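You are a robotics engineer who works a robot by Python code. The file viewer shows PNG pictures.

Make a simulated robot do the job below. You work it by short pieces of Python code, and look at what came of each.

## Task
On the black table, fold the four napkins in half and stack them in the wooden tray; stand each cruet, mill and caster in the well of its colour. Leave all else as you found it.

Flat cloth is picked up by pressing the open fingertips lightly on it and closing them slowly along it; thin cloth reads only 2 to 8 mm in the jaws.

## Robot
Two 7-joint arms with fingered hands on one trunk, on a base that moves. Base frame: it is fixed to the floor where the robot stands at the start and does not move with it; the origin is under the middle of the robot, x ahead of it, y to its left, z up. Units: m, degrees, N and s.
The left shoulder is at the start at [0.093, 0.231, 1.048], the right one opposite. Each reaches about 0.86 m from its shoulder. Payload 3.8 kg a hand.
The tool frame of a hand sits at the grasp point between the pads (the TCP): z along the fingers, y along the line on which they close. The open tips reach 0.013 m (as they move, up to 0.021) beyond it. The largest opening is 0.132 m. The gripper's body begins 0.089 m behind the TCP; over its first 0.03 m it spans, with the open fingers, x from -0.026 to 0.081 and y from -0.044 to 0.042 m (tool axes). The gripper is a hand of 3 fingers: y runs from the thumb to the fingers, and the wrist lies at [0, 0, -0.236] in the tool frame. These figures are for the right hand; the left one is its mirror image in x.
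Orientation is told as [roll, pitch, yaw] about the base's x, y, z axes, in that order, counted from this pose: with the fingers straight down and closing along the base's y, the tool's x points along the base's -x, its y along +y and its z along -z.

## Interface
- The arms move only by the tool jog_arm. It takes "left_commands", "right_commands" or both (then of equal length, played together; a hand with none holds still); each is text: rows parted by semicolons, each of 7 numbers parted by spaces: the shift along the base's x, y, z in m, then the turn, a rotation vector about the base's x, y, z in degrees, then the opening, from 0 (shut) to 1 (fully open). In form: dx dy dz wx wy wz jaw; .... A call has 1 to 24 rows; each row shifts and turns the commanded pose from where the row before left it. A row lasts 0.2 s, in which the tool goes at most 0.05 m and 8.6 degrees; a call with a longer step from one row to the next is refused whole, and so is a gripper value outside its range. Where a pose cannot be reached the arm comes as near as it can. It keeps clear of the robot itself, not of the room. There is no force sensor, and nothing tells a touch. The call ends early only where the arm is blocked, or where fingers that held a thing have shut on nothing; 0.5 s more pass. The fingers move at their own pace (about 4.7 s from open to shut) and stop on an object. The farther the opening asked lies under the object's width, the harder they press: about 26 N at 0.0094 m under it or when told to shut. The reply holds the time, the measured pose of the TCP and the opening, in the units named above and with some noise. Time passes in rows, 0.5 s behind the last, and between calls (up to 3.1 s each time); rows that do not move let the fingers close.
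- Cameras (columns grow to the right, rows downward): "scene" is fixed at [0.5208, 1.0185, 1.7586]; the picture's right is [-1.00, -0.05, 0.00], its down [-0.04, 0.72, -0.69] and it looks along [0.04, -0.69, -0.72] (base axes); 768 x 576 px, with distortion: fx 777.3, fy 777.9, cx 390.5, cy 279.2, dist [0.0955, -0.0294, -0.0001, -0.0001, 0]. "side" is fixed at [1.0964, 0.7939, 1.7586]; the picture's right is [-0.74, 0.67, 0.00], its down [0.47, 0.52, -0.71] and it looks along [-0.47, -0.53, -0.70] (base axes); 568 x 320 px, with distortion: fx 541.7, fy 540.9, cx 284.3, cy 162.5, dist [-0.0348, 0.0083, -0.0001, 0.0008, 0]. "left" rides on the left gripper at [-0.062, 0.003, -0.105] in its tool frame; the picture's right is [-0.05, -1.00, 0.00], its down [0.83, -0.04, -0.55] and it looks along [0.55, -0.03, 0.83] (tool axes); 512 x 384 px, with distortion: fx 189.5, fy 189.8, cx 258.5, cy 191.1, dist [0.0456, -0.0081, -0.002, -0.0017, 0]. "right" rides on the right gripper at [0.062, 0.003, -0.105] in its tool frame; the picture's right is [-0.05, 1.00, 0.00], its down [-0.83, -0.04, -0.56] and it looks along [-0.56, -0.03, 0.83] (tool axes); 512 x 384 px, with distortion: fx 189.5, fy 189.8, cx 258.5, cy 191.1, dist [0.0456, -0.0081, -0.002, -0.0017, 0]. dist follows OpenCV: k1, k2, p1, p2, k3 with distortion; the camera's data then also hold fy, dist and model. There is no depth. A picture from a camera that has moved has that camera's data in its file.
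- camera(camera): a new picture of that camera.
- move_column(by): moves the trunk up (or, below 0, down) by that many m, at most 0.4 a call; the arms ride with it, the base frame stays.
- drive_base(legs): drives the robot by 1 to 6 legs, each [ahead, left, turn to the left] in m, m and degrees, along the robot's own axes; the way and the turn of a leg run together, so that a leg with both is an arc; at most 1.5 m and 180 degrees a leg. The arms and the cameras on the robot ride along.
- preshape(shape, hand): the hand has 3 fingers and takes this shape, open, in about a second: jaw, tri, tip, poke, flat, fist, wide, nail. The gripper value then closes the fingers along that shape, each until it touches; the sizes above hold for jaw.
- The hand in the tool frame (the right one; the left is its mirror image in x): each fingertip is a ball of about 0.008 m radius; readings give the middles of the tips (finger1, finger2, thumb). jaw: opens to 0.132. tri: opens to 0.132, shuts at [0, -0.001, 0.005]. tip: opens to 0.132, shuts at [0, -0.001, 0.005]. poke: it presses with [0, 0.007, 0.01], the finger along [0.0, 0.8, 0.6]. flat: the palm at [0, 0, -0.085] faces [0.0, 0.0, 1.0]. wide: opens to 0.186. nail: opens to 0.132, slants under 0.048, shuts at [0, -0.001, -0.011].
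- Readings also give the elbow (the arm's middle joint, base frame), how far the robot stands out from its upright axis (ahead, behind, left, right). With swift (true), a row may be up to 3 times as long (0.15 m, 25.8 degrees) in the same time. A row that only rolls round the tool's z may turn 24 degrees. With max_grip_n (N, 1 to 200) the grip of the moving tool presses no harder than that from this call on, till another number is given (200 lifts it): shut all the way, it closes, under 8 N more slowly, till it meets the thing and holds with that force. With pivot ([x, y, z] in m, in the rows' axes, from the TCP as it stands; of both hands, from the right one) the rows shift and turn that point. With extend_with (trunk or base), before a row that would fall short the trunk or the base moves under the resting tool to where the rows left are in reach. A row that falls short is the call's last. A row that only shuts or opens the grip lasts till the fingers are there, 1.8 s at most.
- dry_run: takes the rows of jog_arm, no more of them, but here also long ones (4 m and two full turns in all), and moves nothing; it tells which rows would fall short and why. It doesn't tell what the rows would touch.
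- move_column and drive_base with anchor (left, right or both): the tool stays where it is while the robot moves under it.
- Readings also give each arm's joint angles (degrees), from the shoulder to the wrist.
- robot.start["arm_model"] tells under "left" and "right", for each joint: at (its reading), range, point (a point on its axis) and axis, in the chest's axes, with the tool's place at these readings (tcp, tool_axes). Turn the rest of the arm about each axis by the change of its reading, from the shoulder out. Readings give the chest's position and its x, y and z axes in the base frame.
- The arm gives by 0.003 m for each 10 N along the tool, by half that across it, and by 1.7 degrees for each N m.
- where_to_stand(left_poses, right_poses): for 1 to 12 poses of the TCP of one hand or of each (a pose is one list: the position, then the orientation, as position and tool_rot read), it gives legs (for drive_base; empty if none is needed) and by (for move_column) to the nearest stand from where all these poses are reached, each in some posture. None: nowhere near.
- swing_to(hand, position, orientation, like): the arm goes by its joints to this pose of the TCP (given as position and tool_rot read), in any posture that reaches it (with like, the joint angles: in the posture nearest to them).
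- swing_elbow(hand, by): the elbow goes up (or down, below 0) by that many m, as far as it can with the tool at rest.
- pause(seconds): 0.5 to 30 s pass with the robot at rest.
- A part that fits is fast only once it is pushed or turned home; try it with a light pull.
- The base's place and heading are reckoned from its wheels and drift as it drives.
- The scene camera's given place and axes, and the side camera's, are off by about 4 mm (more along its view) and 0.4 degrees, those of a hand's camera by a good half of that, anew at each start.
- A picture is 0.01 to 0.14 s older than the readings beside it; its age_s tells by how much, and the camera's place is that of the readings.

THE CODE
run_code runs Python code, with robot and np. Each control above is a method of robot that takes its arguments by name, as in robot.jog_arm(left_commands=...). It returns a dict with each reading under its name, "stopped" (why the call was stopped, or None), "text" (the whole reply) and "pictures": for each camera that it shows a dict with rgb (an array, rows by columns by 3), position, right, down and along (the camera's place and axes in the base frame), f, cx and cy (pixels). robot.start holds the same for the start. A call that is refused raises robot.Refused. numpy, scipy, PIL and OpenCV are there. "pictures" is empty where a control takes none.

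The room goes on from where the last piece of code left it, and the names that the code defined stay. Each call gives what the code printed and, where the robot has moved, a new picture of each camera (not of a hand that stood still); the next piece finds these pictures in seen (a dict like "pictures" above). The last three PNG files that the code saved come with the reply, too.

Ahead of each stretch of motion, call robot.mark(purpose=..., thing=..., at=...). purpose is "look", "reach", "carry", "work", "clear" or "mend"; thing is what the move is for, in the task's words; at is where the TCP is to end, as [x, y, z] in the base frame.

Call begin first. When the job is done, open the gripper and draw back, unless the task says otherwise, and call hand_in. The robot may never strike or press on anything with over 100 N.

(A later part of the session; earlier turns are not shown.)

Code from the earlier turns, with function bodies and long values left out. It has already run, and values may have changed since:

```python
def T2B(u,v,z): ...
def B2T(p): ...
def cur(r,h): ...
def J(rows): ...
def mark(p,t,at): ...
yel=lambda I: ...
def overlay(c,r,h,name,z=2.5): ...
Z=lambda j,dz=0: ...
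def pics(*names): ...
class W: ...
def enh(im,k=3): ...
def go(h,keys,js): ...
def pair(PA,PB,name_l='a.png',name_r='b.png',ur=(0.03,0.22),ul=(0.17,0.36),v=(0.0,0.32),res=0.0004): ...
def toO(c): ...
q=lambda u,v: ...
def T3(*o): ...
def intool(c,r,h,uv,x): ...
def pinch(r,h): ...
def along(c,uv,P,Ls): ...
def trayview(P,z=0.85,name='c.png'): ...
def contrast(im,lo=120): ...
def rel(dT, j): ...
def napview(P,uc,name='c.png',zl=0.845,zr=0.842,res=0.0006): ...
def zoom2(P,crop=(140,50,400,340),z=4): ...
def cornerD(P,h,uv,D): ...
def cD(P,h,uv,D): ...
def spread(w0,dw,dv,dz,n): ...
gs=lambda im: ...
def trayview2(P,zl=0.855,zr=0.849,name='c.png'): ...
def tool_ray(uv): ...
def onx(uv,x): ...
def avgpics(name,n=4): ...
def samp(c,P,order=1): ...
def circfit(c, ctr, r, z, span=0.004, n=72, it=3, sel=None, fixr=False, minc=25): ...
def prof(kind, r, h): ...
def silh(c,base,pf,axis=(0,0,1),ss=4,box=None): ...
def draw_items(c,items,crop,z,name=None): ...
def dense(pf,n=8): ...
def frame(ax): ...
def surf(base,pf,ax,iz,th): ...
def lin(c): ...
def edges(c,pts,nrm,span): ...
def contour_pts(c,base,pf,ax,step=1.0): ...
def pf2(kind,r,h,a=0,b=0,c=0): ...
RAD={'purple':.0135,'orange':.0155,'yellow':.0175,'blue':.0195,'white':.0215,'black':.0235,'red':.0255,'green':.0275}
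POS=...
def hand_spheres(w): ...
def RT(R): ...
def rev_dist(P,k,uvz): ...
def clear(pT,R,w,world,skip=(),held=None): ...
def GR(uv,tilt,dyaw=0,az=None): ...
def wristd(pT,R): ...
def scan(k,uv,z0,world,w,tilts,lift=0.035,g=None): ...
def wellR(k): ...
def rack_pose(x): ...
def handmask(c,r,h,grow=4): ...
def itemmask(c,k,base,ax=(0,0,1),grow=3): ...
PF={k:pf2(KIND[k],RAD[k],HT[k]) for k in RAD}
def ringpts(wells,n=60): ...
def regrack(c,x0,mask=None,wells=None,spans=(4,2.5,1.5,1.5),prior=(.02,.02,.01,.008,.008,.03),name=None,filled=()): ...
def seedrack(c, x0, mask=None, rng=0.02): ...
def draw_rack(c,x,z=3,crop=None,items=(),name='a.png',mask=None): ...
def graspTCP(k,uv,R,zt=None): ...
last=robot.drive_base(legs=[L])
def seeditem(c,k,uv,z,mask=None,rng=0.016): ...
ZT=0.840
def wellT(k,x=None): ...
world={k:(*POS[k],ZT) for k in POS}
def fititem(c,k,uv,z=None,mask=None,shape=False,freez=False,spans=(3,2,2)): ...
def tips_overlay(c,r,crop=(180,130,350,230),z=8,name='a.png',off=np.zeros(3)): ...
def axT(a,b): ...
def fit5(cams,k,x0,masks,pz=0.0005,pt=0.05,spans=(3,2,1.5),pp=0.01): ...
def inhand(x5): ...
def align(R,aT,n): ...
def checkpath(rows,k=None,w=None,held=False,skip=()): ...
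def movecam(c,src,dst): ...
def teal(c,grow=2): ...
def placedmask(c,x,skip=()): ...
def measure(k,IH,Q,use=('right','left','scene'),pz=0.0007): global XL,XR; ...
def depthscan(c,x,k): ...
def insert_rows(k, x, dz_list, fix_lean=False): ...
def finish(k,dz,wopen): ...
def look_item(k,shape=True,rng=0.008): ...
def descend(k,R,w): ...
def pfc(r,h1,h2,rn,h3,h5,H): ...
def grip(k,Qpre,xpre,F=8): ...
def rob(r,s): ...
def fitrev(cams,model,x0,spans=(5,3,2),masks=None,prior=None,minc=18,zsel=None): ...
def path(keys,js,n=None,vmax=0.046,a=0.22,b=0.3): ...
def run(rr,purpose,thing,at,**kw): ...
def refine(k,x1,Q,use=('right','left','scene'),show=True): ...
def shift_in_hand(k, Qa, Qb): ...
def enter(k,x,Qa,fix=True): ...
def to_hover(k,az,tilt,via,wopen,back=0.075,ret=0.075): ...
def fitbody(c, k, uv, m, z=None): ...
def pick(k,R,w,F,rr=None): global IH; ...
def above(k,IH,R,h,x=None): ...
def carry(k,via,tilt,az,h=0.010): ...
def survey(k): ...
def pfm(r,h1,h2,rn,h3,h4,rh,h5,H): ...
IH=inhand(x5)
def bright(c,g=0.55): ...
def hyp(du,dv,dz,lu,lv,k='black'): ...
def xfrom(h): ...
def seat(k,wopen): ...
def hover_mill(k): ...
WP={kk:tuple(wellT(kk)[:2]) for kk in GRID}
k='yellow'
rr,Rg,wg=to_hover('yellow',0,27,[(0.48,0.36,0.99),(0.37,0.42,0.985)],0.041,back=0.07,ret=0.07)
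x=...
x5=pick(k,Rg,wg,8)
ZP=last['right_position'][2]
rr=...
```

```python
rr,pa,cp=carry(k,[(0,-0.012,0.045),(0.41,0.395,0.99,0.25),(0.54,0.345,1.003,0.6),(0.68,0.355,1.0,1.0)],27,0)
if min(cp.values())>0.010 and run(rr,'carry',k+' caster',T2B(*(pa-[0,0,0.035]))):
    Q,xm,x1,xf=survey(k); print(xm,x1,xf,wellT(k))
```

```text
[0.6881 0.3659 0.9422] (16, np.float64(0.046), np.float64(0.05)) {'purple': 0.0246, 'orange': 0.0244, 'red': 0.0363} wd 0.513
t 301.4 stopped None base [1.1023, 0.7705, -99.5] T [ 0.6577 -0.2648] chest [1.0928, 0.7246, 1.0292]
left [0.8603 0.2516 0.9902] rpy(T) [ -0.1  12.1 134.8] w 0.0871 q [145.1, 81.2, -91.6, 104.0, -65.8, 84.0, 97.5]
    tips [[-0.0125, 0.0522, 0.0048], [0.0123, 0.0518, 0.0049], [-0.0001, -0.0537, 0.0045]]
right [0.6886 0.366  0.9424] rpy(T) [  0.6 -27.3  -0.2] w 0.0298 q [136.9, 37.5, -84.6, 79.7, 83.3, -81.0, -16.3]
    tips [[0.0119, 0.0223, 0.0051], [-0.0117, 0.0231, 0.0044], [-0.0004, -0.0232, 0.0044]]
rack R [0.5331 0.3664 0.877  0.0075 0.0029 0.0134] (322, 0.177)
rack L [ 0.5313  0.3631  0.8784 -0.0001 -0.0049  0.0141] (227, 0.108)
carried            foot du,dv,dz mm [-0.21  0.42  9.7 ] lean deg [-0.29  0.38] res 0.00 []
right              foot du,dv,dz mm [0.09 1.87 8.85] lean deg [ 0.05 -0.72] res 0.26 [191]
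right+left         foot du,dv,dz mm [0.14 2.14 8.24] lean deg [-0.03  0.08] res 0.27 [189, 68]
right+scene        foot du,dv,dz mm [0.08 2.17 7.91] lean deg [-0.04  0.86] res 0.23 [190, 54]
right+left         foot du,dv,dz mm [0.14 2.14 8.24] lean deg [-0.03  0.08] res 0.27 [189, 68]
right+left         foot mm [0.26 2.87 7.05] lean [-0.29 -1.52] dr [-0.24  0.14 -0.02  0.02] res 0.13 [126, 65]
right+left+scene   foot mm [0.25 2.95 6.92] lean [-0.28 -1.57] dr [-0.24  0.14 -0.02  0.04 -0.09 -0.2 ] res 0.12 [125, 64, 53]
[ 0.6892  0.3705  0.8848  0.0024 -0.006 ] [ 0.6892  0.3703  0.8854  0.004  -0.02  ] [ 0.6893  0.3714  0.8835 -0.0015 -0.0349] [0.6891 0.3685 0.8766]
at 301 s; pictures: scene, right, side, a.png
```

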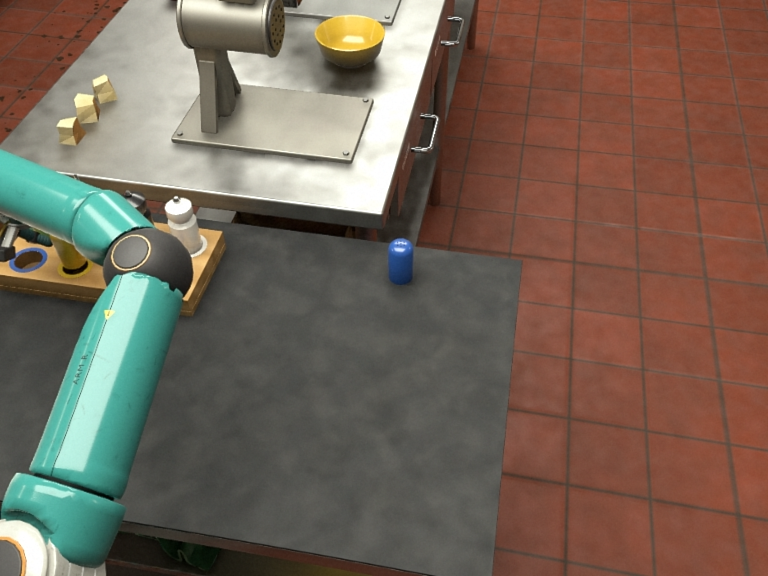

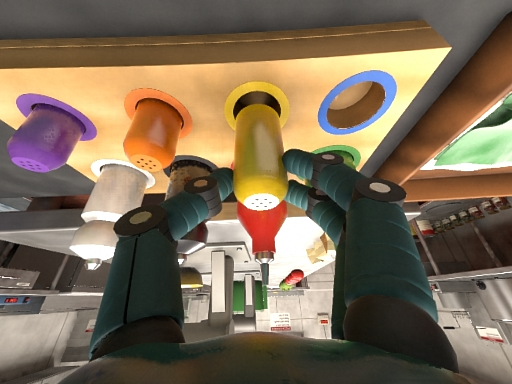

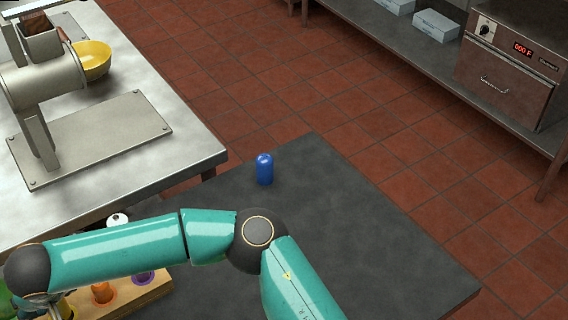

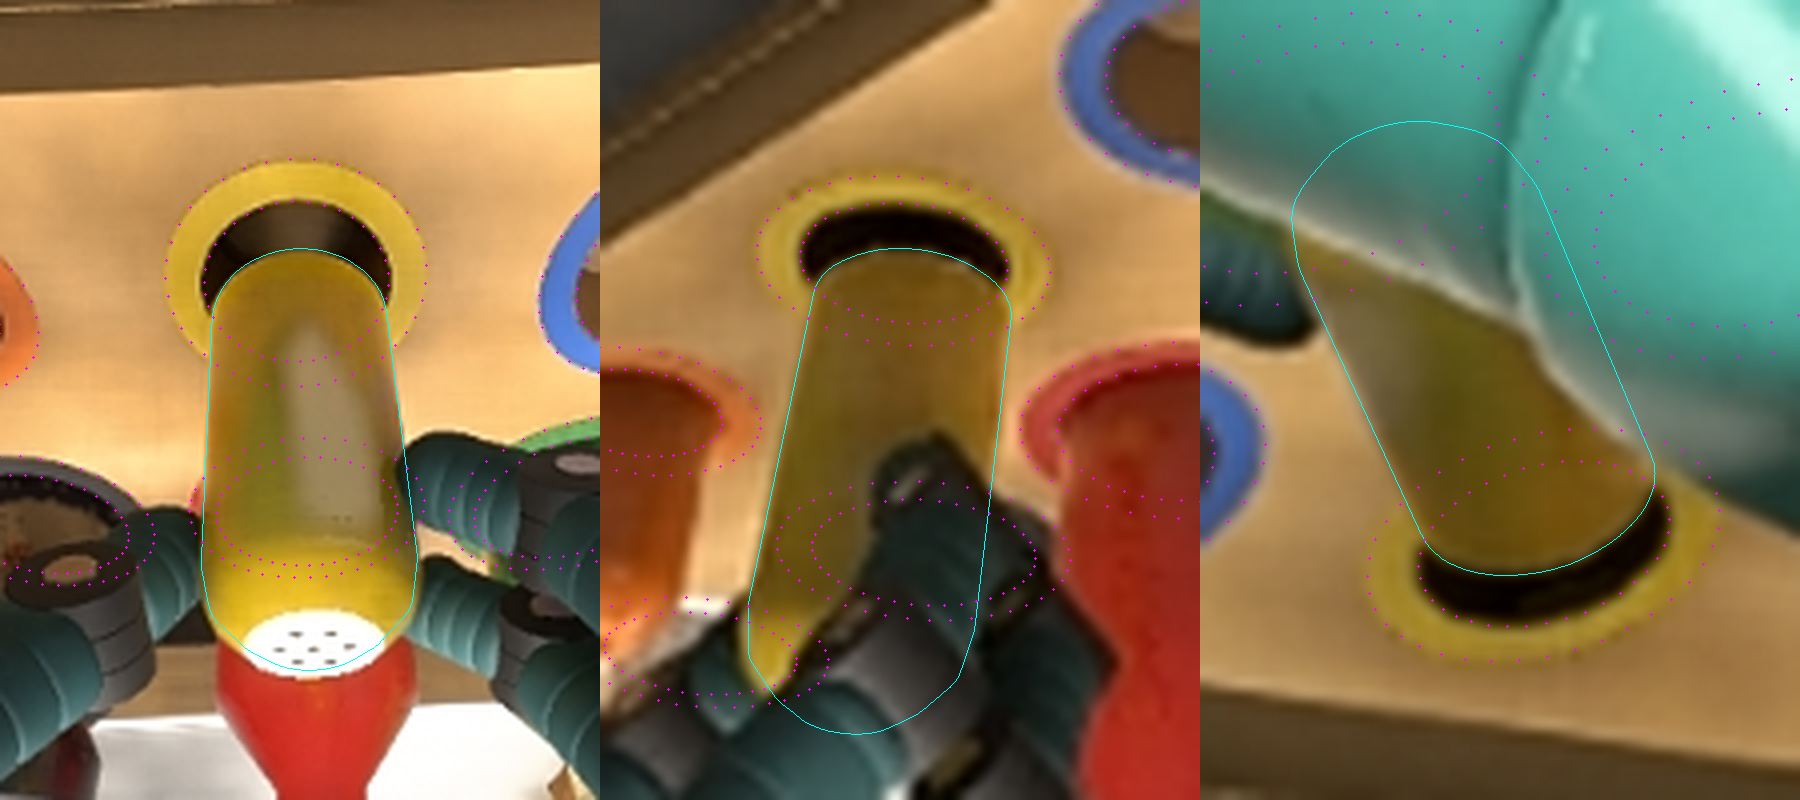

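```python
xa=(xm+xf+x1)/3; xa[3:]=xm[3:]; print(xa)
ok=enter(k,xa,Q['right'],fix=True)
if ok: seat(k,2*RAD[k]+0.010)
```

```text
[ 0.6892  0.3707  0.8846  0.0024 -0.006 ]
t 302.9 stopped None base [1.1023, 0.7705, -99.5] T [ 0.6577 -0.2648] chest [1.0927, 0.7246, 1.0292]
left [0.8602 0.2516 0.9901] rpy(T) [ -0.1  12.1 134.8] w 0.0871 q [145.1, 81.2, -91.6, 104.0, -65.8, 84.0, 97.5]
    tips [[-0.0125, 0.0522, 0.0048], [0.0123, 0.0518, 0.0049], [-0.0001, -0.0537, 0.0045]]
right [0.6877 0.3636 0.9253] rpy(T) [  0.6 -27.3  -0.2] w 0.0298 q [135.4, 37.8, -85.0, 81.6, 81.8, -80.1, -14.6]
    tips [[0.0119, 0.0223, 0.0051], [-0.0117, 0.0231, 0.0044], [-0.0004, -0.0232, 0.0044]]
lag mm [-0.7 -0.1 -0.1] shift px [ 0.23 -0.11] 0.975
t 303.7 stopped None base [1.1023, 0.7705, -99.5] T [ 0.6577 -0.2648] chest [1.0927, 0.7248, 1.0293]
left [0.8601 0.2513 0.9903] rpy(T) [ -0.2  12.1 134.8] w 0.0871 q [145.1, 81.2, -91.6, 104.0, -65.8, 84.0, 97.5]
    tips [[-0.0125, 0.0522, 0.0048], [0.0123, 0.0518, 0.0049], [-0.0001, -0.0537, 0.0045]]
right [0.6881 0.3643 0.9099] rpy(T) [  0.7 -27.5  -0.2] w 0.03 q [134.0, 37.6, -85.5, 82.5, 80.3, -78.9, -13.4]
    tips [[0.0119, 0.0223, 0.0051], [-0.0117, 0.0231, 0.0044], [-0.0004, -0.0232, 0.0044]]
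set down [0.6881 0.3643 0.9099]
t 304.9 stopped None base [1.1023, 0.7705, -99.5] T [ 0.6577 -0.2648] chest [1.0927, 0.7247, 1.0292]
left [0.8602 0.2515 0.9902] rpy(T) [ -0.2  12.1 134.8] w 0.0871 q [145.1, 81.2, -91.6, 104.0, -65.8, 84.0, 97.5]
    tips [[-0.0125, 0.0522, 0.0048], [0.0123, 0.0518, 0.0049], [-0.0001, -0.0537, 0.0045]]
right [0.688  0.3637 0.9078] rpy(T) [  0.6 -27.3  -0.2] w 0.0446 q [133.8, 37.6, -85.5, 82.6, 80.3, -78.9, -13.4]
    tips [[0.0121, 0.03, 0.0046], [-0.0118, 0.0303, 0.0054], [0.0, -0.0309, 0.004]]
at 305 s; pictures: scene, right, side, b.png
```

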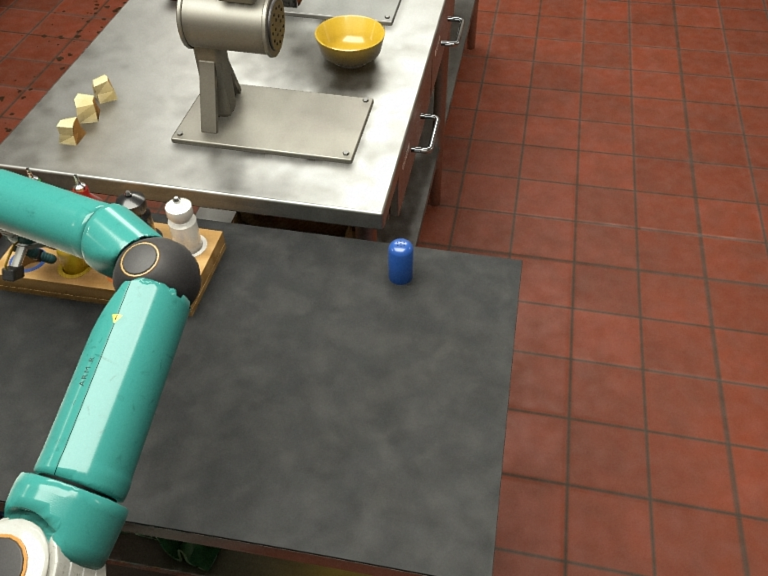

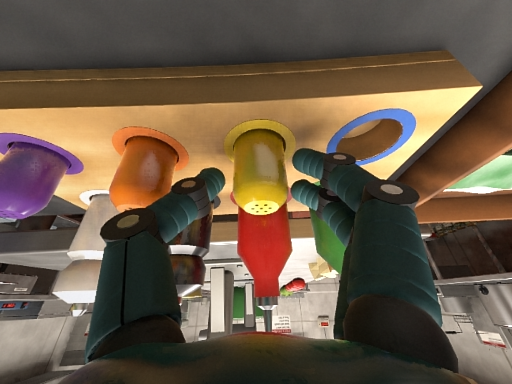

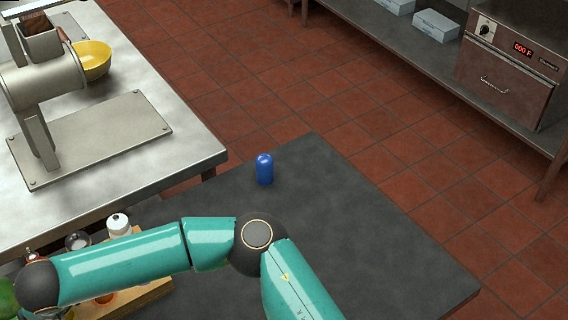

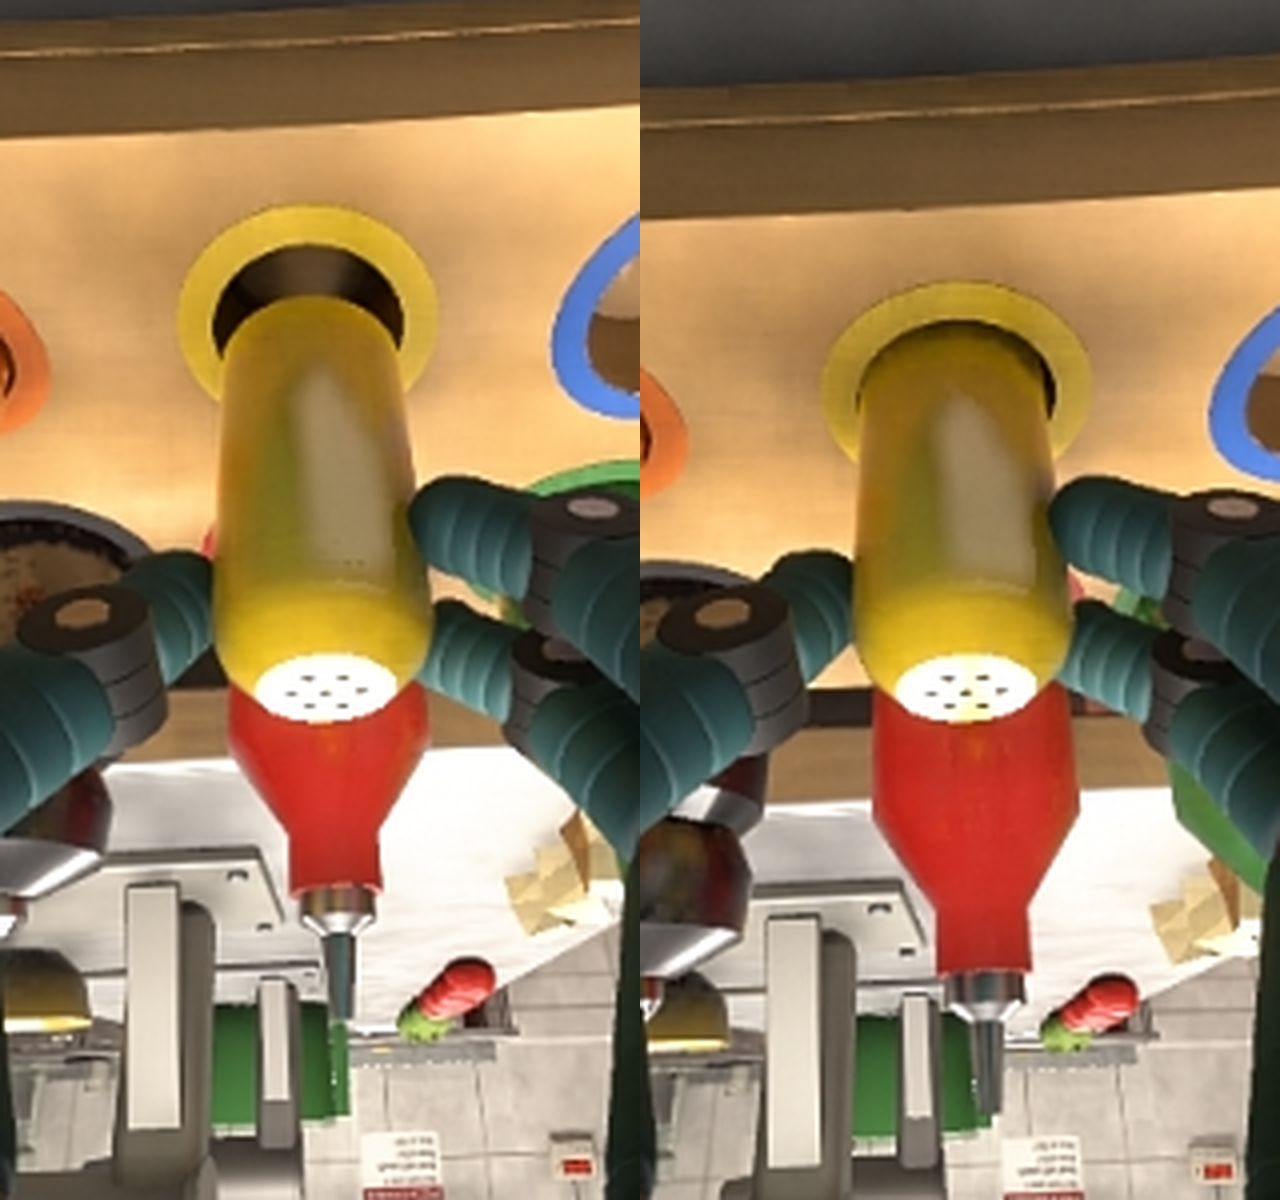

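```python
k='blue'
scan(k,WP[k],0.8515,world,2*RAD[k]+0.008,(20,27))
for az in (0,-10,-20):
    rr,Rg,wg=to_hover('blue',az,27,[(0.52,0.345,0.985),(0.30,0.39,0.98)],0.045,back=0.07,ret=0.07)
    print(wristd(graspTCP(k,POS[k],Rg),Rg))
print(last['left_tips'] if 'left_tips' in last else [q for q in last.keys()])
```

```text
t 20   10*   14*   19*   20    17    13    12    13    16    21    19    15 
   t 27   11*   14*   19    21    17    13    11    11    13    18    19    14 
[0.1817 0.4348 0.9584] (17, np.float64(0.0472), np.float64(0.07)) {'orange': 0.0192, 'yellow': 0.0048} wd 0.5690454962618131
0.5877065387434274
[0.1876 0.4352 0.9584] (17, np.float64(0.0468), np.float64(1.11)) {'orange': 0.0192, 'yellow': 0.0048} wd 0.5607730631334209
0.581489081792662
[0.1933 0.4366 0.9584] (17, np.float64(0.0464), np.float64(2.19)) {'orange': 0.0192, 'yellow': 0.0048} wd 0.5575664935900353
0.5790689003157088
['stopped', 'text', 'time', 'left_position', 'left_tool_rot', 'left_grip_width', 'left_shape', 'left_fingertips', 'left_joint angles', 'left_elbow', 'right_position', 'right_tool_rot', 'right_grip_width', 'right_shape', 'right_fingertips', 'right_joint angles', 'right_elbow', "right joints allow a turn about the tool's z of", 'trunk travel left (down, up)', 'robot x, y, heading', 'stands out', 'chest position', 'chest axes', 'pictures']
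at 305 s; pictures: none, as the robot has not moved
```

```python
rr,Rg,wg=to_hover('blue',0,27,[(0.52,0.345,0.985),(0.30,0.39,0.98)],0.045,back=0.07,ret=0.07)
if run(rr,'reach','blue caster',T2B(*graspTCP(k,POS[k],Rg))):
    c,m,x=look_item(k)
```

```text
[0.1817 0.4348 0.9584] (17, np.float64(0.0472), np.float64(0.07)) {'orange': 0.0192, 'yellow': 0.0048} wd 0.5690454962618131
t 308.7 stopped None base [1.1023, 0.7705, -99.5] T [ 0.6577 -0.2648] chest [1.0925, 0.7249, 1.0301]
left [0.8602 0.2515 0.9901] rpy(T) [ -0.2  12.1 134.8] w 0.0871 q [144.9, 81.2, -91.7, 104.1, -65.9, 83.8, 97.5]
    tips [[-0.0125, 0.0522, 0.0048], [0.0123, 0.0518, 0.0049], [-0.0001, -0.0537, 0.0045]]
right [0.1813 0.4345 0.9585] rpy(T) [ -0.  -27.1   0.1] w 0.0569 q [122.4, 82.6, -81.4, 59.7, 97.8, -72.5, -84.4]
    tips [[0.0121, 0.0359, 0.0051], [-0.0116, 0.0358, 0.0052], [-0.0006, -0.0379, 0.0038]]
blue [ 0.1815  0.468   0.84    0.0193  0.0762  0.0004  0.0009 -0.001 ] res 0.13 192
at 309 s; pictures: scene, right, side, a.png
```

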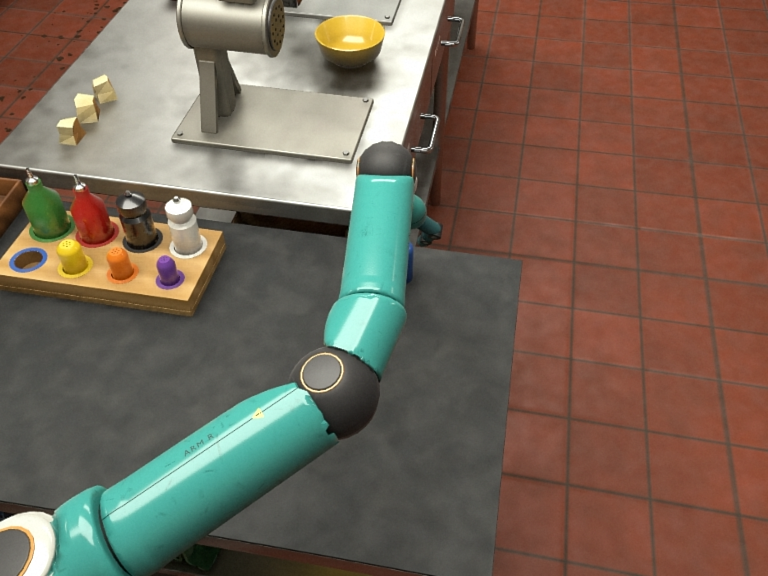

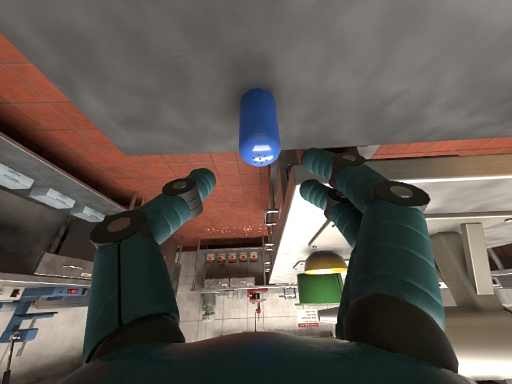

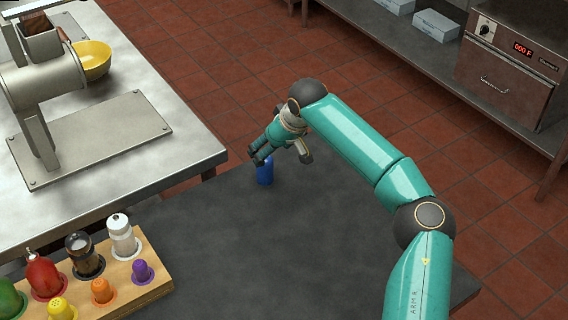

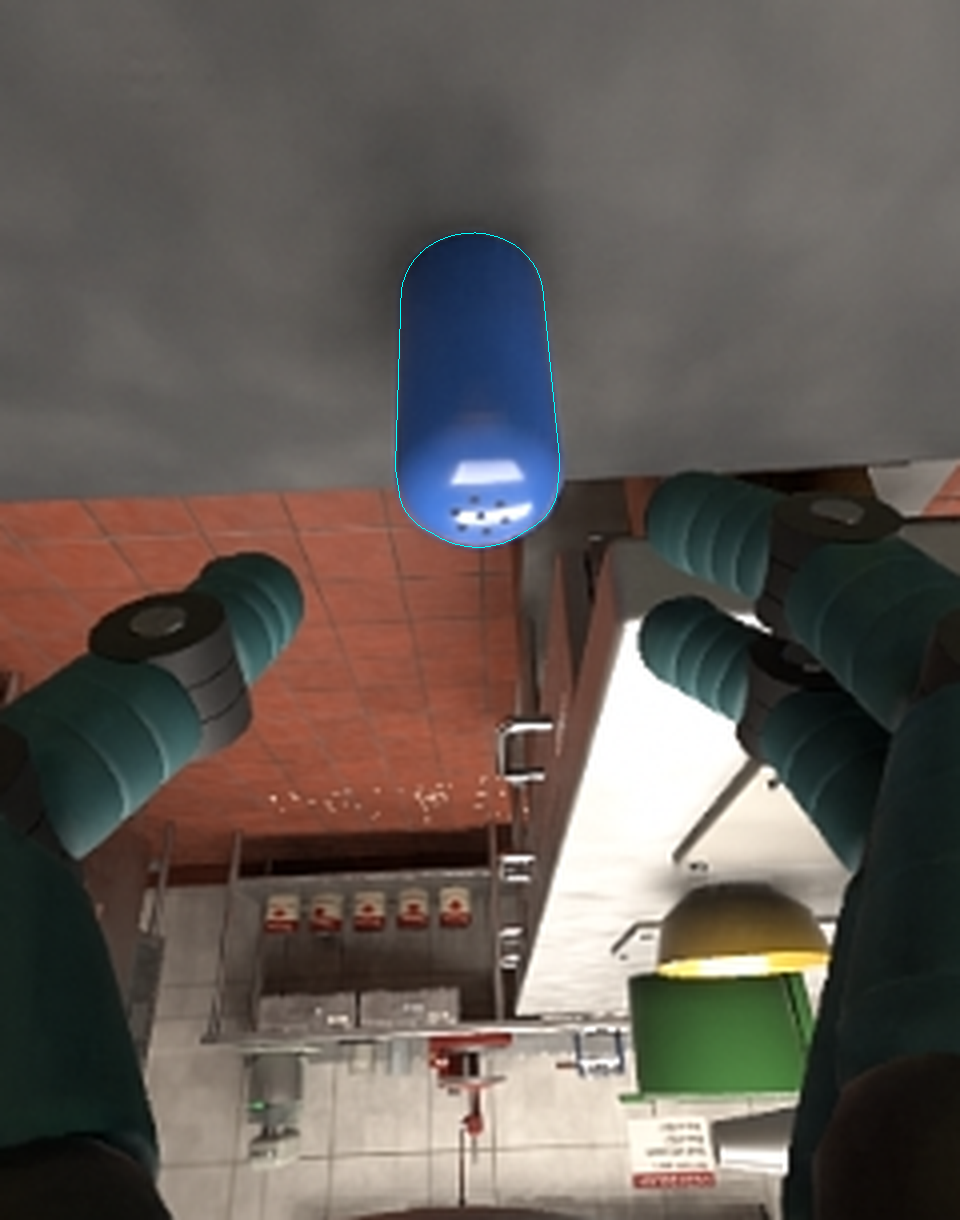

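```python
POS[k]=tuple(x[:2]); world[k]=(*x[:2],ZT); PF[k]=pf2('caster',*x[3:8])
x5=pick(k,Rg,wg,8); ZP=last['right_position'][2]; print(last['right_grip_width'],ZP,IH)
if x5 is not None:
    for az in (0,20,40):
        rr,pa,cp=carry(k,[(0.003,-0.008,0.045),(0.34,0.385,0.99,0.2),(0.54,0.345,1.008,0.55),(0.755,0.355,1.006,1.0)],27,az)
        print(robot.dry_run(right_commands=J(rr))['text'][:300])
```

```text
{'blue': 0.0096}
t 310.1 stopped None base [1.1023, 0.7705, -99.5] T [ 0.6577 -0.2648] chest [1.0926, 0.7248, 1.0301]
left [0.8602 0.2516 0.9901] rpy(T) [ -0.2  12.1 134.8] w 0.0871 q [144.9, 81.2, -91.7, 104.1, -65.9, 83.8, 97.5]
    tips [[-0.0125, 0.0522, 0.0048], [0.0123, 0.0518, 0.0049], [-0.0001, -0.0537, 0.0045]]
right [0.1818 0.4661 0.8955] rpy(T) [ -0.  -27.   -0.2] w 0.0569 q [115.4, 76.0, -80.5, 51.5, 98.3, -66.1, -87.3]
    tips [[0.0121, 0.0359, 0.0051], [-0.0116, 0.0358, 0.0052], [-0.0006, -0.0379, 0.0038]]
seen [0.1825 0.4682 0.8382] axis in tool frame [-0.0002  0.0007  0.004 ] 0.23
t 311.8 stopped None base [1.1023, 0.7705, -99.5] T [ 0.6577 -0.2648] chest [1.0925, 0.7248, 1.0301]
left [0.8602 0.2515 0.9901] rpy(T) [ -0.1  12.1 134.8] w 0.0871 q [144.9, 81.2, -91.7, 104.1, -65.9, 83.9, 97.5]
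    tips [[-0.0125, 0.0522, 0.0048], [0.0123, 0.0518, 0.0049], [-0.0001, -0.0537, 0.0045]]
right [0.1814 0.4658 0.8957] rpy(T) [  0.  -27.   -0.3] w 0.0348 q [115.4, 76.1, -80.5, 51.5, 98.3, -66.1, -87.3]
    tips [[0.0119, 0.024, 0.0048], [-0.0127, 0.0254, 0.0052], [-0.0004, -0.025, 0.0044]]
pre  [ 0.1822  0.4684  0.8384  0.0113 -0.0242] 
post [ 0.1809  0.469   0.8384  0.0156 -0.0255] 0.11
0.0348 0.8957 (array([ 0.0232, -0.0005,  0.0525]), array([-0.4528,  0.0043, -0.8916]))
[0.7673 0.3664 0.9437] (22, np.float64(0.0455), np.float64(0.04)) {'purple': 0.0287, 'orange': 0.0289, 'yellow': 0.0263, 'green': 0.0331} wd 0.559
every row is in reach
right fingertips at the last pose, as now bent (base frame): [[1.129, 0.134, 0.934], [1.125, 0.112, 0.945], [1.078, 0.132, 0.94]]
[0.7662 0.3665 0.9437] (22, np.float64(0.0456), np.float64(2.04)) {'purple': 0.0287, 'orange': 0.0289, 'yellow': 0.0263, 'green': 0.0331} wd 0.543
every row is in reach
right fingertips at the last pose, as now bent (base frame): [[1.125, 0.142, 0.934], [1.129, 0.121, 0.945], [1.077, 0.123, 0.94]]
[0.7652 0.3669 0.9437] (22, np.float64(0.0458), np.float64(3.98)) {'purple': 0.0288, 'orange': 0.0289, 'yellow': 0.0263, 'green': 0.0295} wd 0.541
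every row is in reach
right fingertips at the last pose, as now bent (base frame): [[1.118, 0.149, 0.934], [1.129, 0.131, 0.945], [1.08, 0.115, 0.94]]
at 312 s; pictures: scene, right, side, a.png
```

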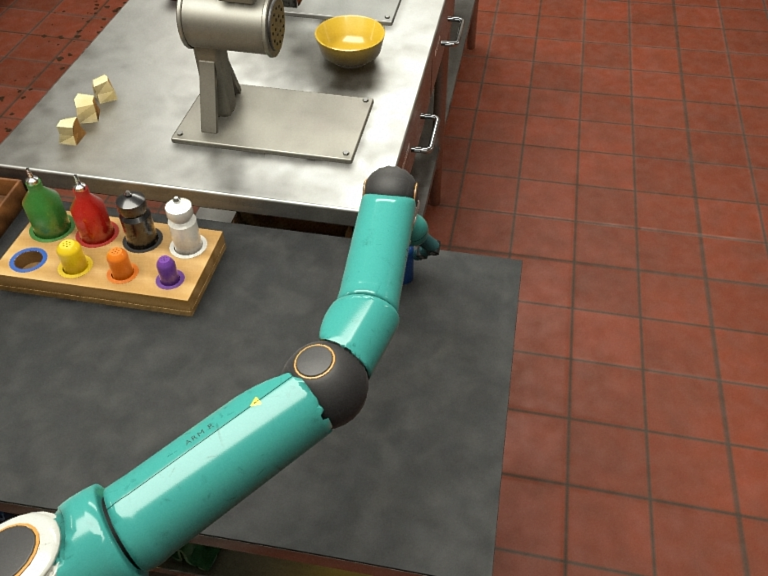

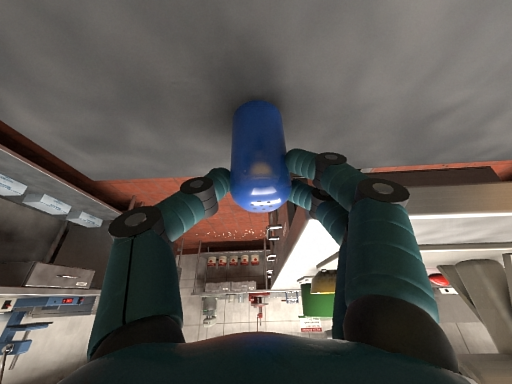

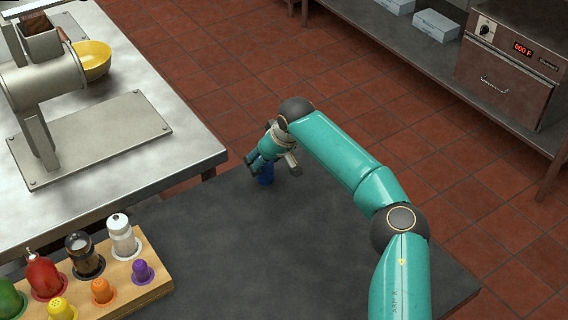

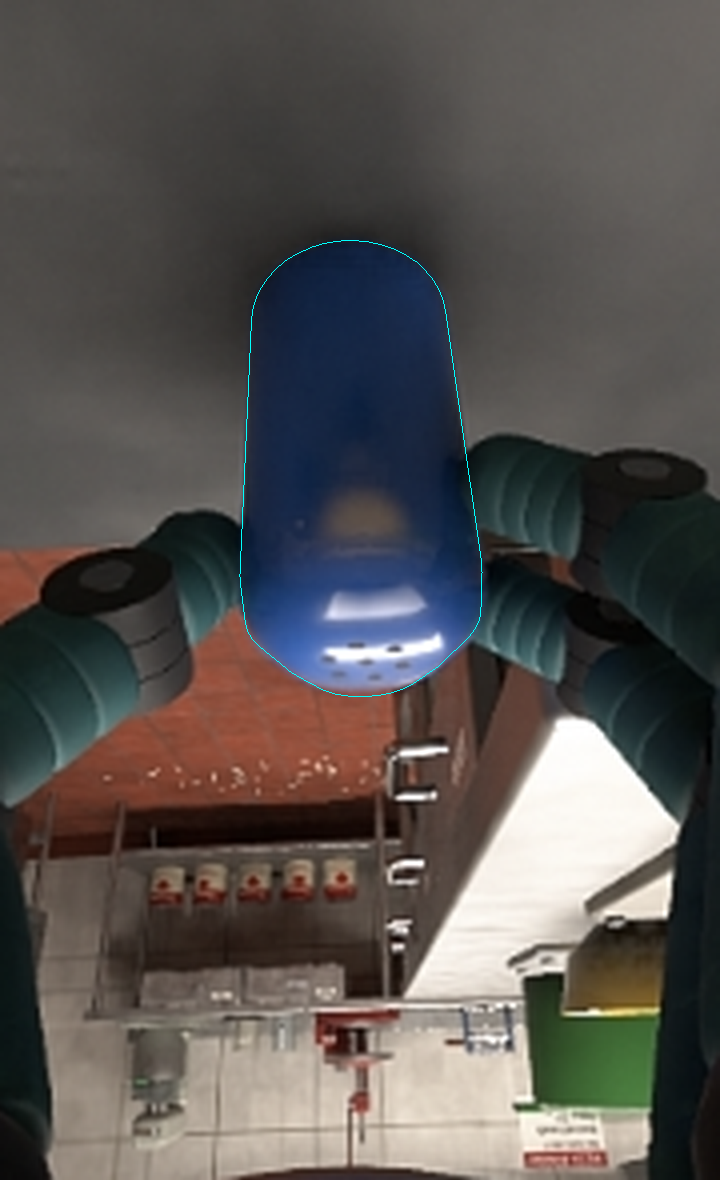

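```python
pl,Rl=cur(last,'left'); S,_=hand_spheres(0.087); SL=S.copy(); SL[:,0]*=-1
PL=B2T(pl)+SL[:,:3]@RT(Rl).T
PL=np.vstack([PL,B2T(pl)+RT(Rl)@np.array([0,0,-0.236])]); rl_=np.r_[SL[:,3],0.05]
for az in (0,10,20,30,40):
    pa,Ra=above(k,IH,GR(0,27,az=az),0.01); S2,_=hand_spheres(0.05); out=[]
    for dz in (0.06,0,-0.035):
        P=np.vstack([pa+[0,0,dz]+S2[:,:3]@RT(Ra).T,pa+[0,0,dz]+RT(Ra)@np.array([0,0,-0.236])]); r_=np.r_[S2[:,3],0.05]
        D=np.linalg.norm(P[:,None]-PL[None],axis=2)-r_[:,None]-rl_[None]; out.append(round(D.min(),3))
    print(az,out)
```

```text
0 [np.float64(0.021), np.float64(0.01), np.float64(0.005)]
10 [np.float64(0.036), np.float64(0.024), np.float64(0.021)]
20 [np.float64(0.051), np.float64(0.043), np.float64(0.042)]
30 [np.float64(0.069), np.float64(0.062), np.float64(0.061)]
40 [np.float64(0.08), np.float64(0.073), np.float64(0.078)]
at 312 s; pictures: none, as the robot has not moved
```

```python
rr,pa,cp=carry(k,[(0.003,-0.008,0.045),(0.34,0.385,0.99,0.2),(0.54,0.345,1.008,0.55),(0.755,0.355,1.006,1.0)],27,22)
if min(cp.values())>0.010 and run(rr,'carry',k+' caster',T2B(*(pa-[0,0,0.035]))):
    Q,xm,x1,xf=survey(k); print(xm,x1,xf,wellT(k))
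```

```text
[0.7661 0.3665 0.9437] (22, np.float64(0.0456), np.float64(2.24)) {'purple': 0.0287, 'orange': 0.0289, 'yellow': 0.0263, 'green': 0.033} wd 0.542
t 316.5 stopped None base [1.1023, 0.7705, -99.5] T [ 0.6577 -0.2648] chest [1.0925, 0.7247, 1.0296]
left [0.8602 0.2516 0.9901] rpy(T) [ -0.1  12.1 134.8] w 0.0871 q [145.0, 81.2, -91.7, 104.1, -65.9, 83.9, 97.5]
    tips [[-0.0125, 0.0522, 0.0048], [0.0123, 0.0518, 0.0049], [-0.0001, -0.0537, 0.0045]]
right [0.767  0.3673 0.9435] rpy(T) [  0.4 -26.8  22.2] w 0.0341 q [136.9, 29.6, -83.1, 69.1, 88.2, -73.5, -40.3]
    tips [[0.0119, 0.024, 0.0048], [-0.0127, 0.0254, 0.0052], [-0.0004, -0.025, 0.0044]]
rack R [0.5336 0.3658 0.8764 0.0041 0.0035 0.0137] (181, 0.175)
rack L [ 0.5313  0.3626  0.8784  0.0003 -0.005   0.0162] (129, 0.087)
carried            foot du,dv,dz mm [ 0.43  1.17 10.52] lean deg [-0.25  0.4 ] res 0.00 []
right              foot du,dv,dz mm [ 0.79  1.24 10.89] lean deg [-0.93 -2.36] res 0.31 [204]
right+left         foot du,dv,dz mm [1.89 1.73 9.27] lean deg [-1.36 -0.22] res 0.31 [212, 67]
right+scene        foot du,dv,dz mm [ 0.77  1.29 10.9 ] lean deg [-0.99 -2.58] res 0.31 [203, 51]
right+left         foot du,dv,dz mm [1.89 1.73 9.27] lean deg [-1.36 -0.22] res 0.31 [212, 67]
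right+left         foot mm [1.38 2.47 8.64] lean [-0.23 -0.07] dr [ 0.1   0.56  0.   -0.5 ] res 0.26 [135, 62]
right+left+scene   foot mm [1.77 2.75 8.13] lean [-0.87 -0.71] dr [ 0.01  0.5  -0.05 -0.5   0.09 -0.05] res 0.29 [140, 63, 50]
[ 0.7695  0.3707  0.8849 -0.0202 -0.0083] [ 0.7684  0.3702  0.8865 -0.0122 -0.0455] [ 0.7693  0.3717  0.8838 -0.0114 -0.0167] [0.7676 0.369  0.8756]
at 317 s; pictures: scene, right, side, a.png
```

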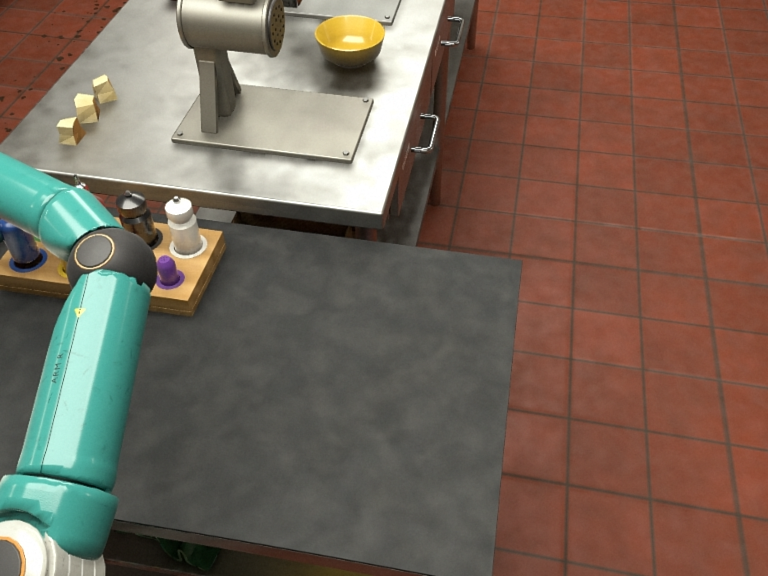

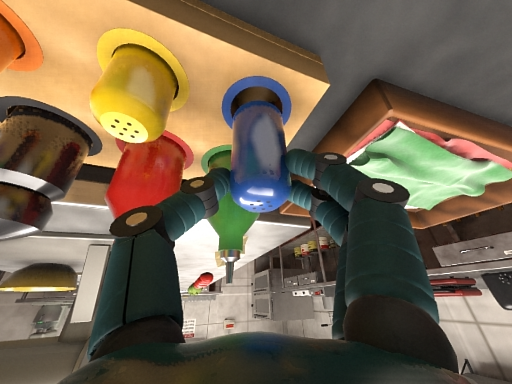

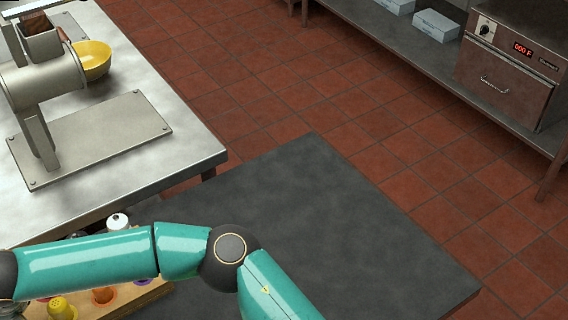

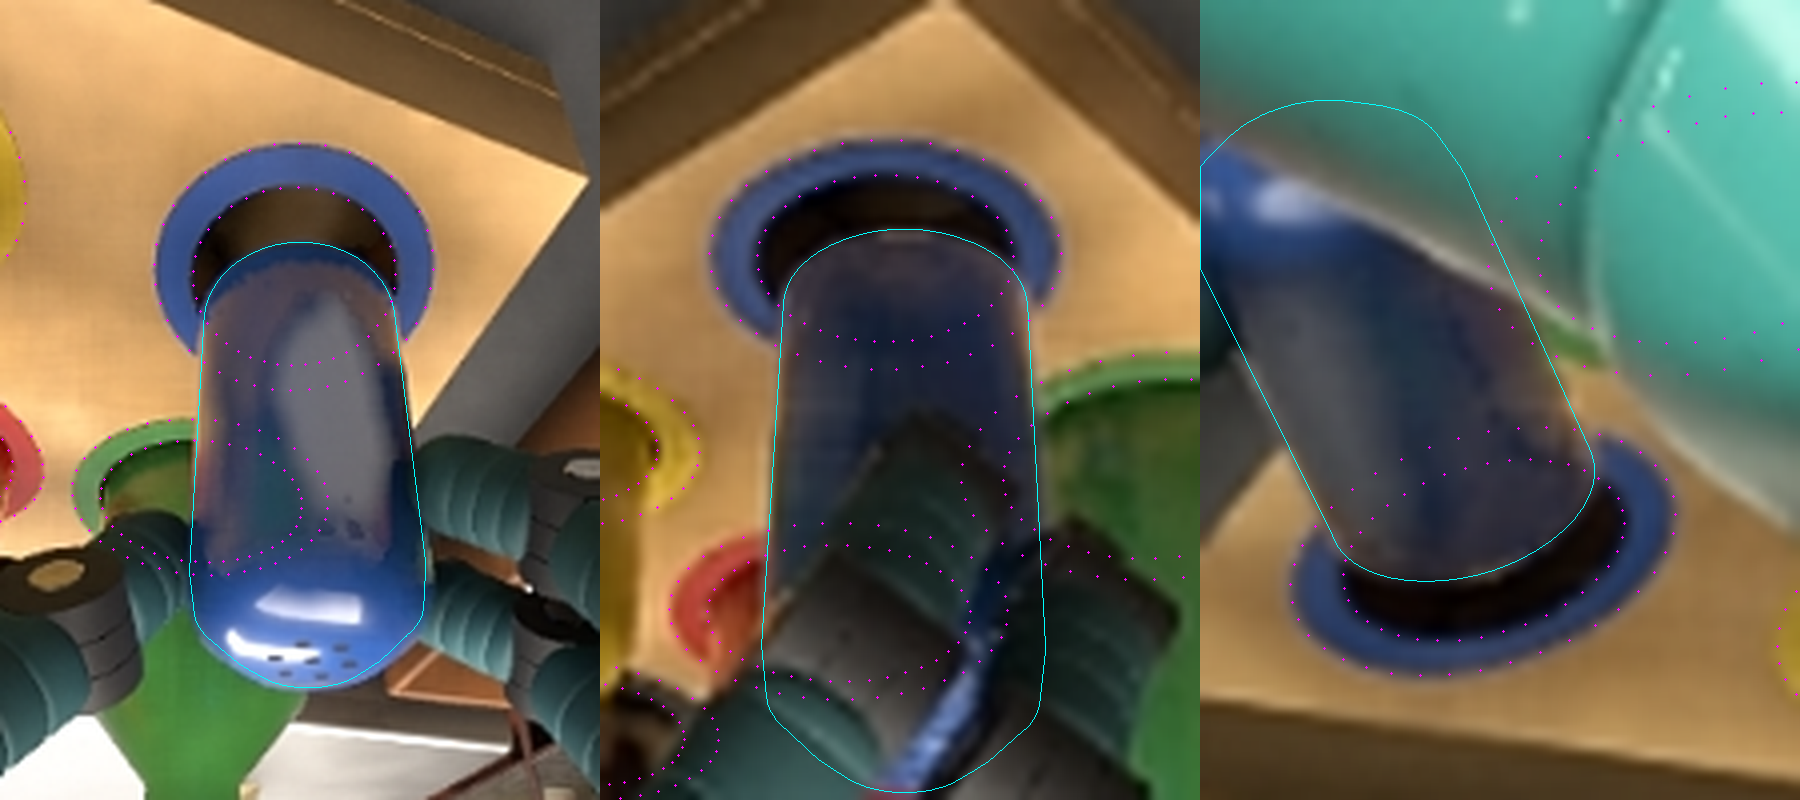

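```python
xa=(xm+xf+x1)/3; xa[3:]=[-0.005,-0.008]; print(xa)
ok=enter(k,xa,Q['right'],fix=True)
if ok: seat(k,2*RAD[k]+0.010)
```

```text
[ 0.7691  0.3709  0.8851 -0.005  -0.008 ]
t 318.2 stopped None base [1.1023, 0.7705, -99.5] T [ 0.6577 -0.2648] chest [1.0925, 0.7247, 1.0296]
left [0.8602 0.2515 0.9901] rpy(T) [ -0.1  12.1 134.8] w 0.0871 q [145.0, 81.2, -91.7, 104.1, -65.9, 83.9, 97.5]
    tips [[-0.0125, 0.0522, 0.0048], [0.0123, 0.0518, 0.0049], [-0.0001, -0.0537, 0.0045]]
right [0.7656 0.3652 0.9253] rpy(T) [ -0.5 -26.6  22.6] w 0.0341 q [135.5, 29.6, -83.9, 70.8, 86.5, -72.8, -38.8]
    tips [[0.0119, 0.024, 0.0048], [-0.0127, 0.0254, 0.0052], [-0.0004, -0.025, 0.0044]]
lag mm [-0.4 -0.4  0.2] shift px [-0.04 -0.04] 0.989
t 319.1 stopped None base [1.1023, 0.7705, -99.5] T [ 0.6577 -0.2648] chest [1.0925, 0.725, 1.0297]
left [0.86   0.2513 0.9903] rpy(T) [ -0.2  12.1 134.8] w 0.0871 q [145.0, 81.2, -91.7, 104.1, -65.9, 83.9, 97.5]
    tips [[-0.0125, 0.0522, 0.0048], [0.0123, 0.0518, 0.0049], [-0.0001, -0.0537, 0.0045]]
right [0.7656 0.3656 0.9107] rpy(T) [ -0.4 -26.8  22.5] w 0.0343 q [134.2, 29.5, -84.3, 71.7, 85.1, -71.6, -37.8]
    tips [[0.0119, 0.024, 0.0048], [-0.0127, 0.0254, 0.0052], [-0.0004, -0.025, 0.0044]]
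set down [0.7656 0.3656 0.9107]
t 320.3 stopped None base [1.1023, 0.7705, -99.5] T [ 0.6577 -0.2648] chest [1.0925, 0.7248, 1.0296]
left [0.8602 0.2515 0.9902] rpy(T) [ -0.2  12.1 134.8] w 0.0871 q [145.0, 81.2, -91.7, 104.1, -65.9, 83.9, 97.5]
    tips [[-0.0125, 0.0522, 0.0048], [0.0123, 0.0518, 0.0049], [-0.0001, -0.0537, 0.0045]]
right [0.7657 0.3653 0.9088] rpy(T) [ -0.4 -26.7  22.6] w 0.0482 q [134.1, 29.4, -84.4, 71.7, 85.1, -71.6, -37.8]
    tips [[0.0123, 0.0324, 0.0048], [-0.012, 0.0315, 0.0051], [-0.0003, -0.0331, 0.0038]]
at 320 s; pictures: scene, right, side, b.png
```

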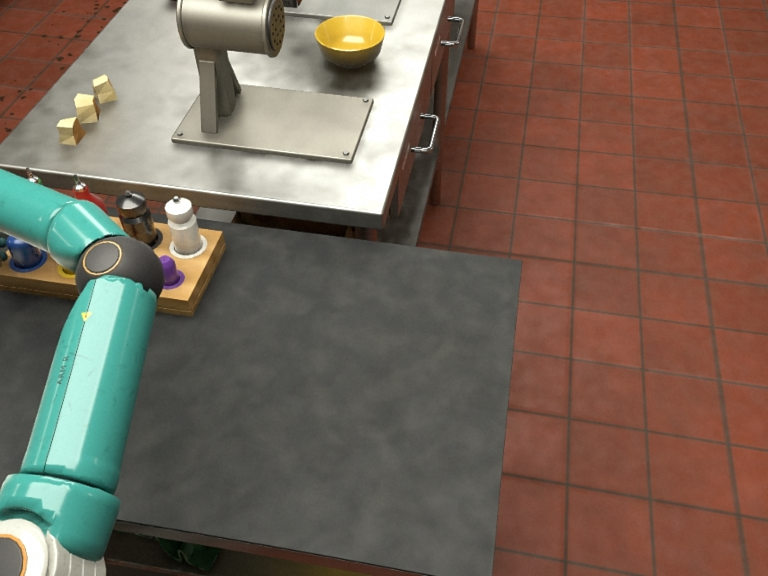

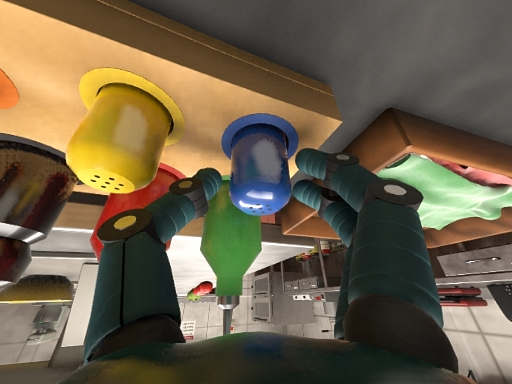

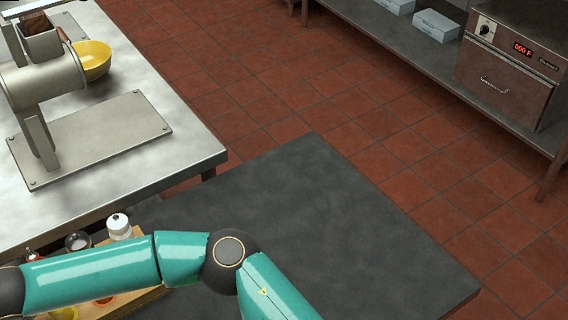

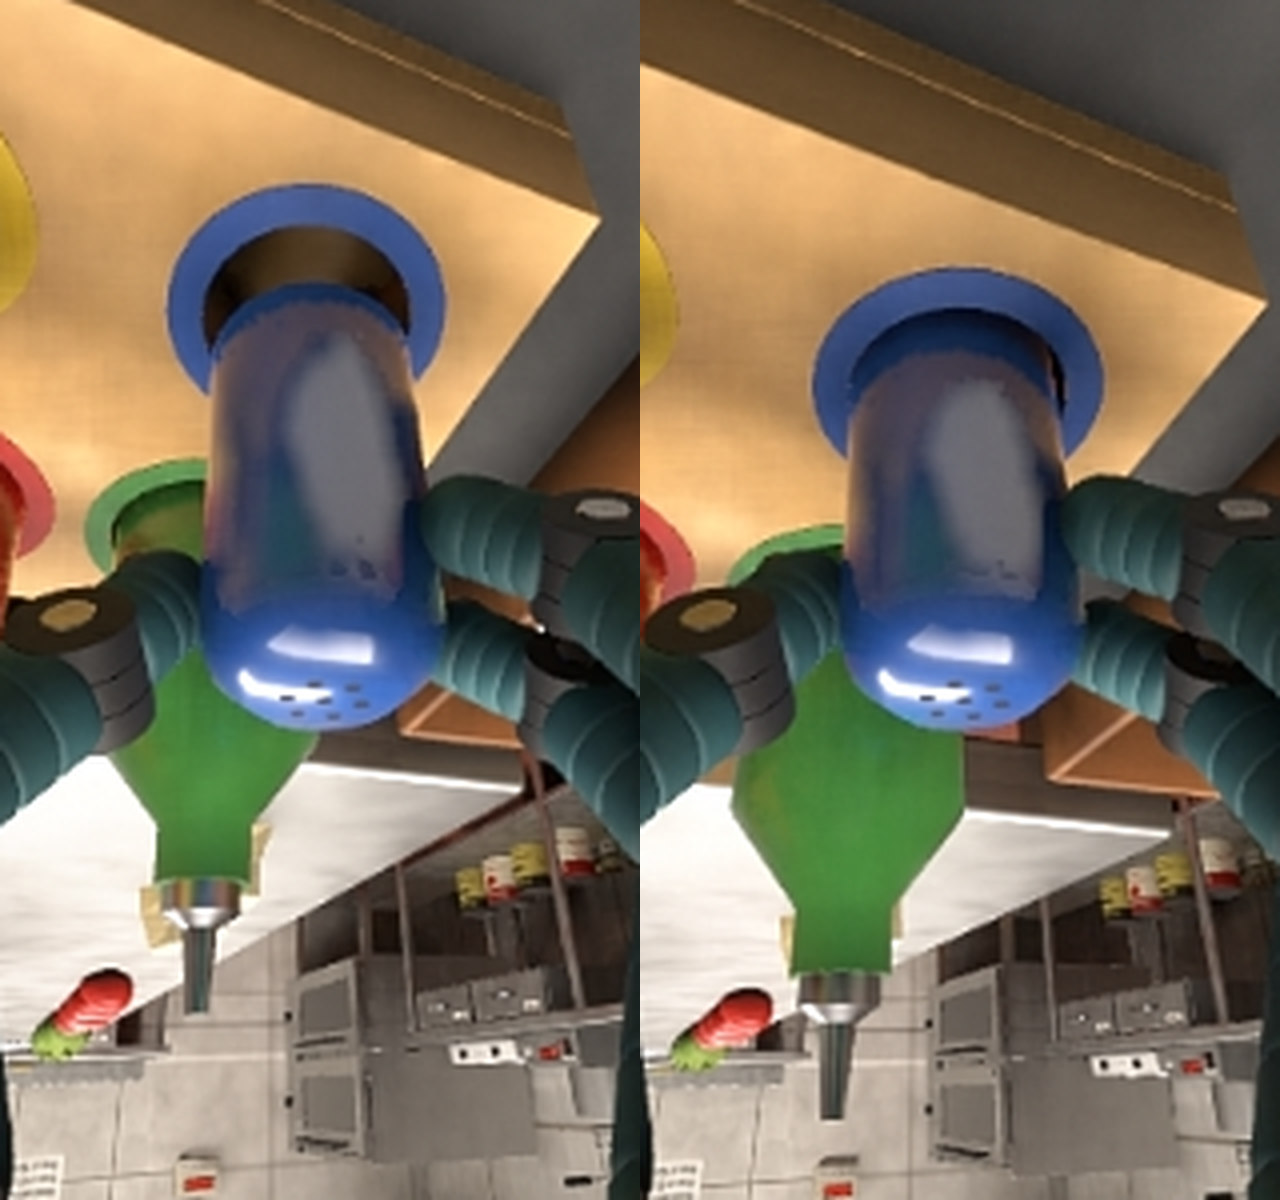

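```python
pl,Rl=cur(last,'left'); print(np.round(RT(Rl),3))
```

```text
[[-0.694 -0.705 -0.146]
 [ 0.689 -0.709  0.15 ]
 [ 0.21  -0.003 -0.978]]
at 320 s; pictures: none, as the robot has not moved
```

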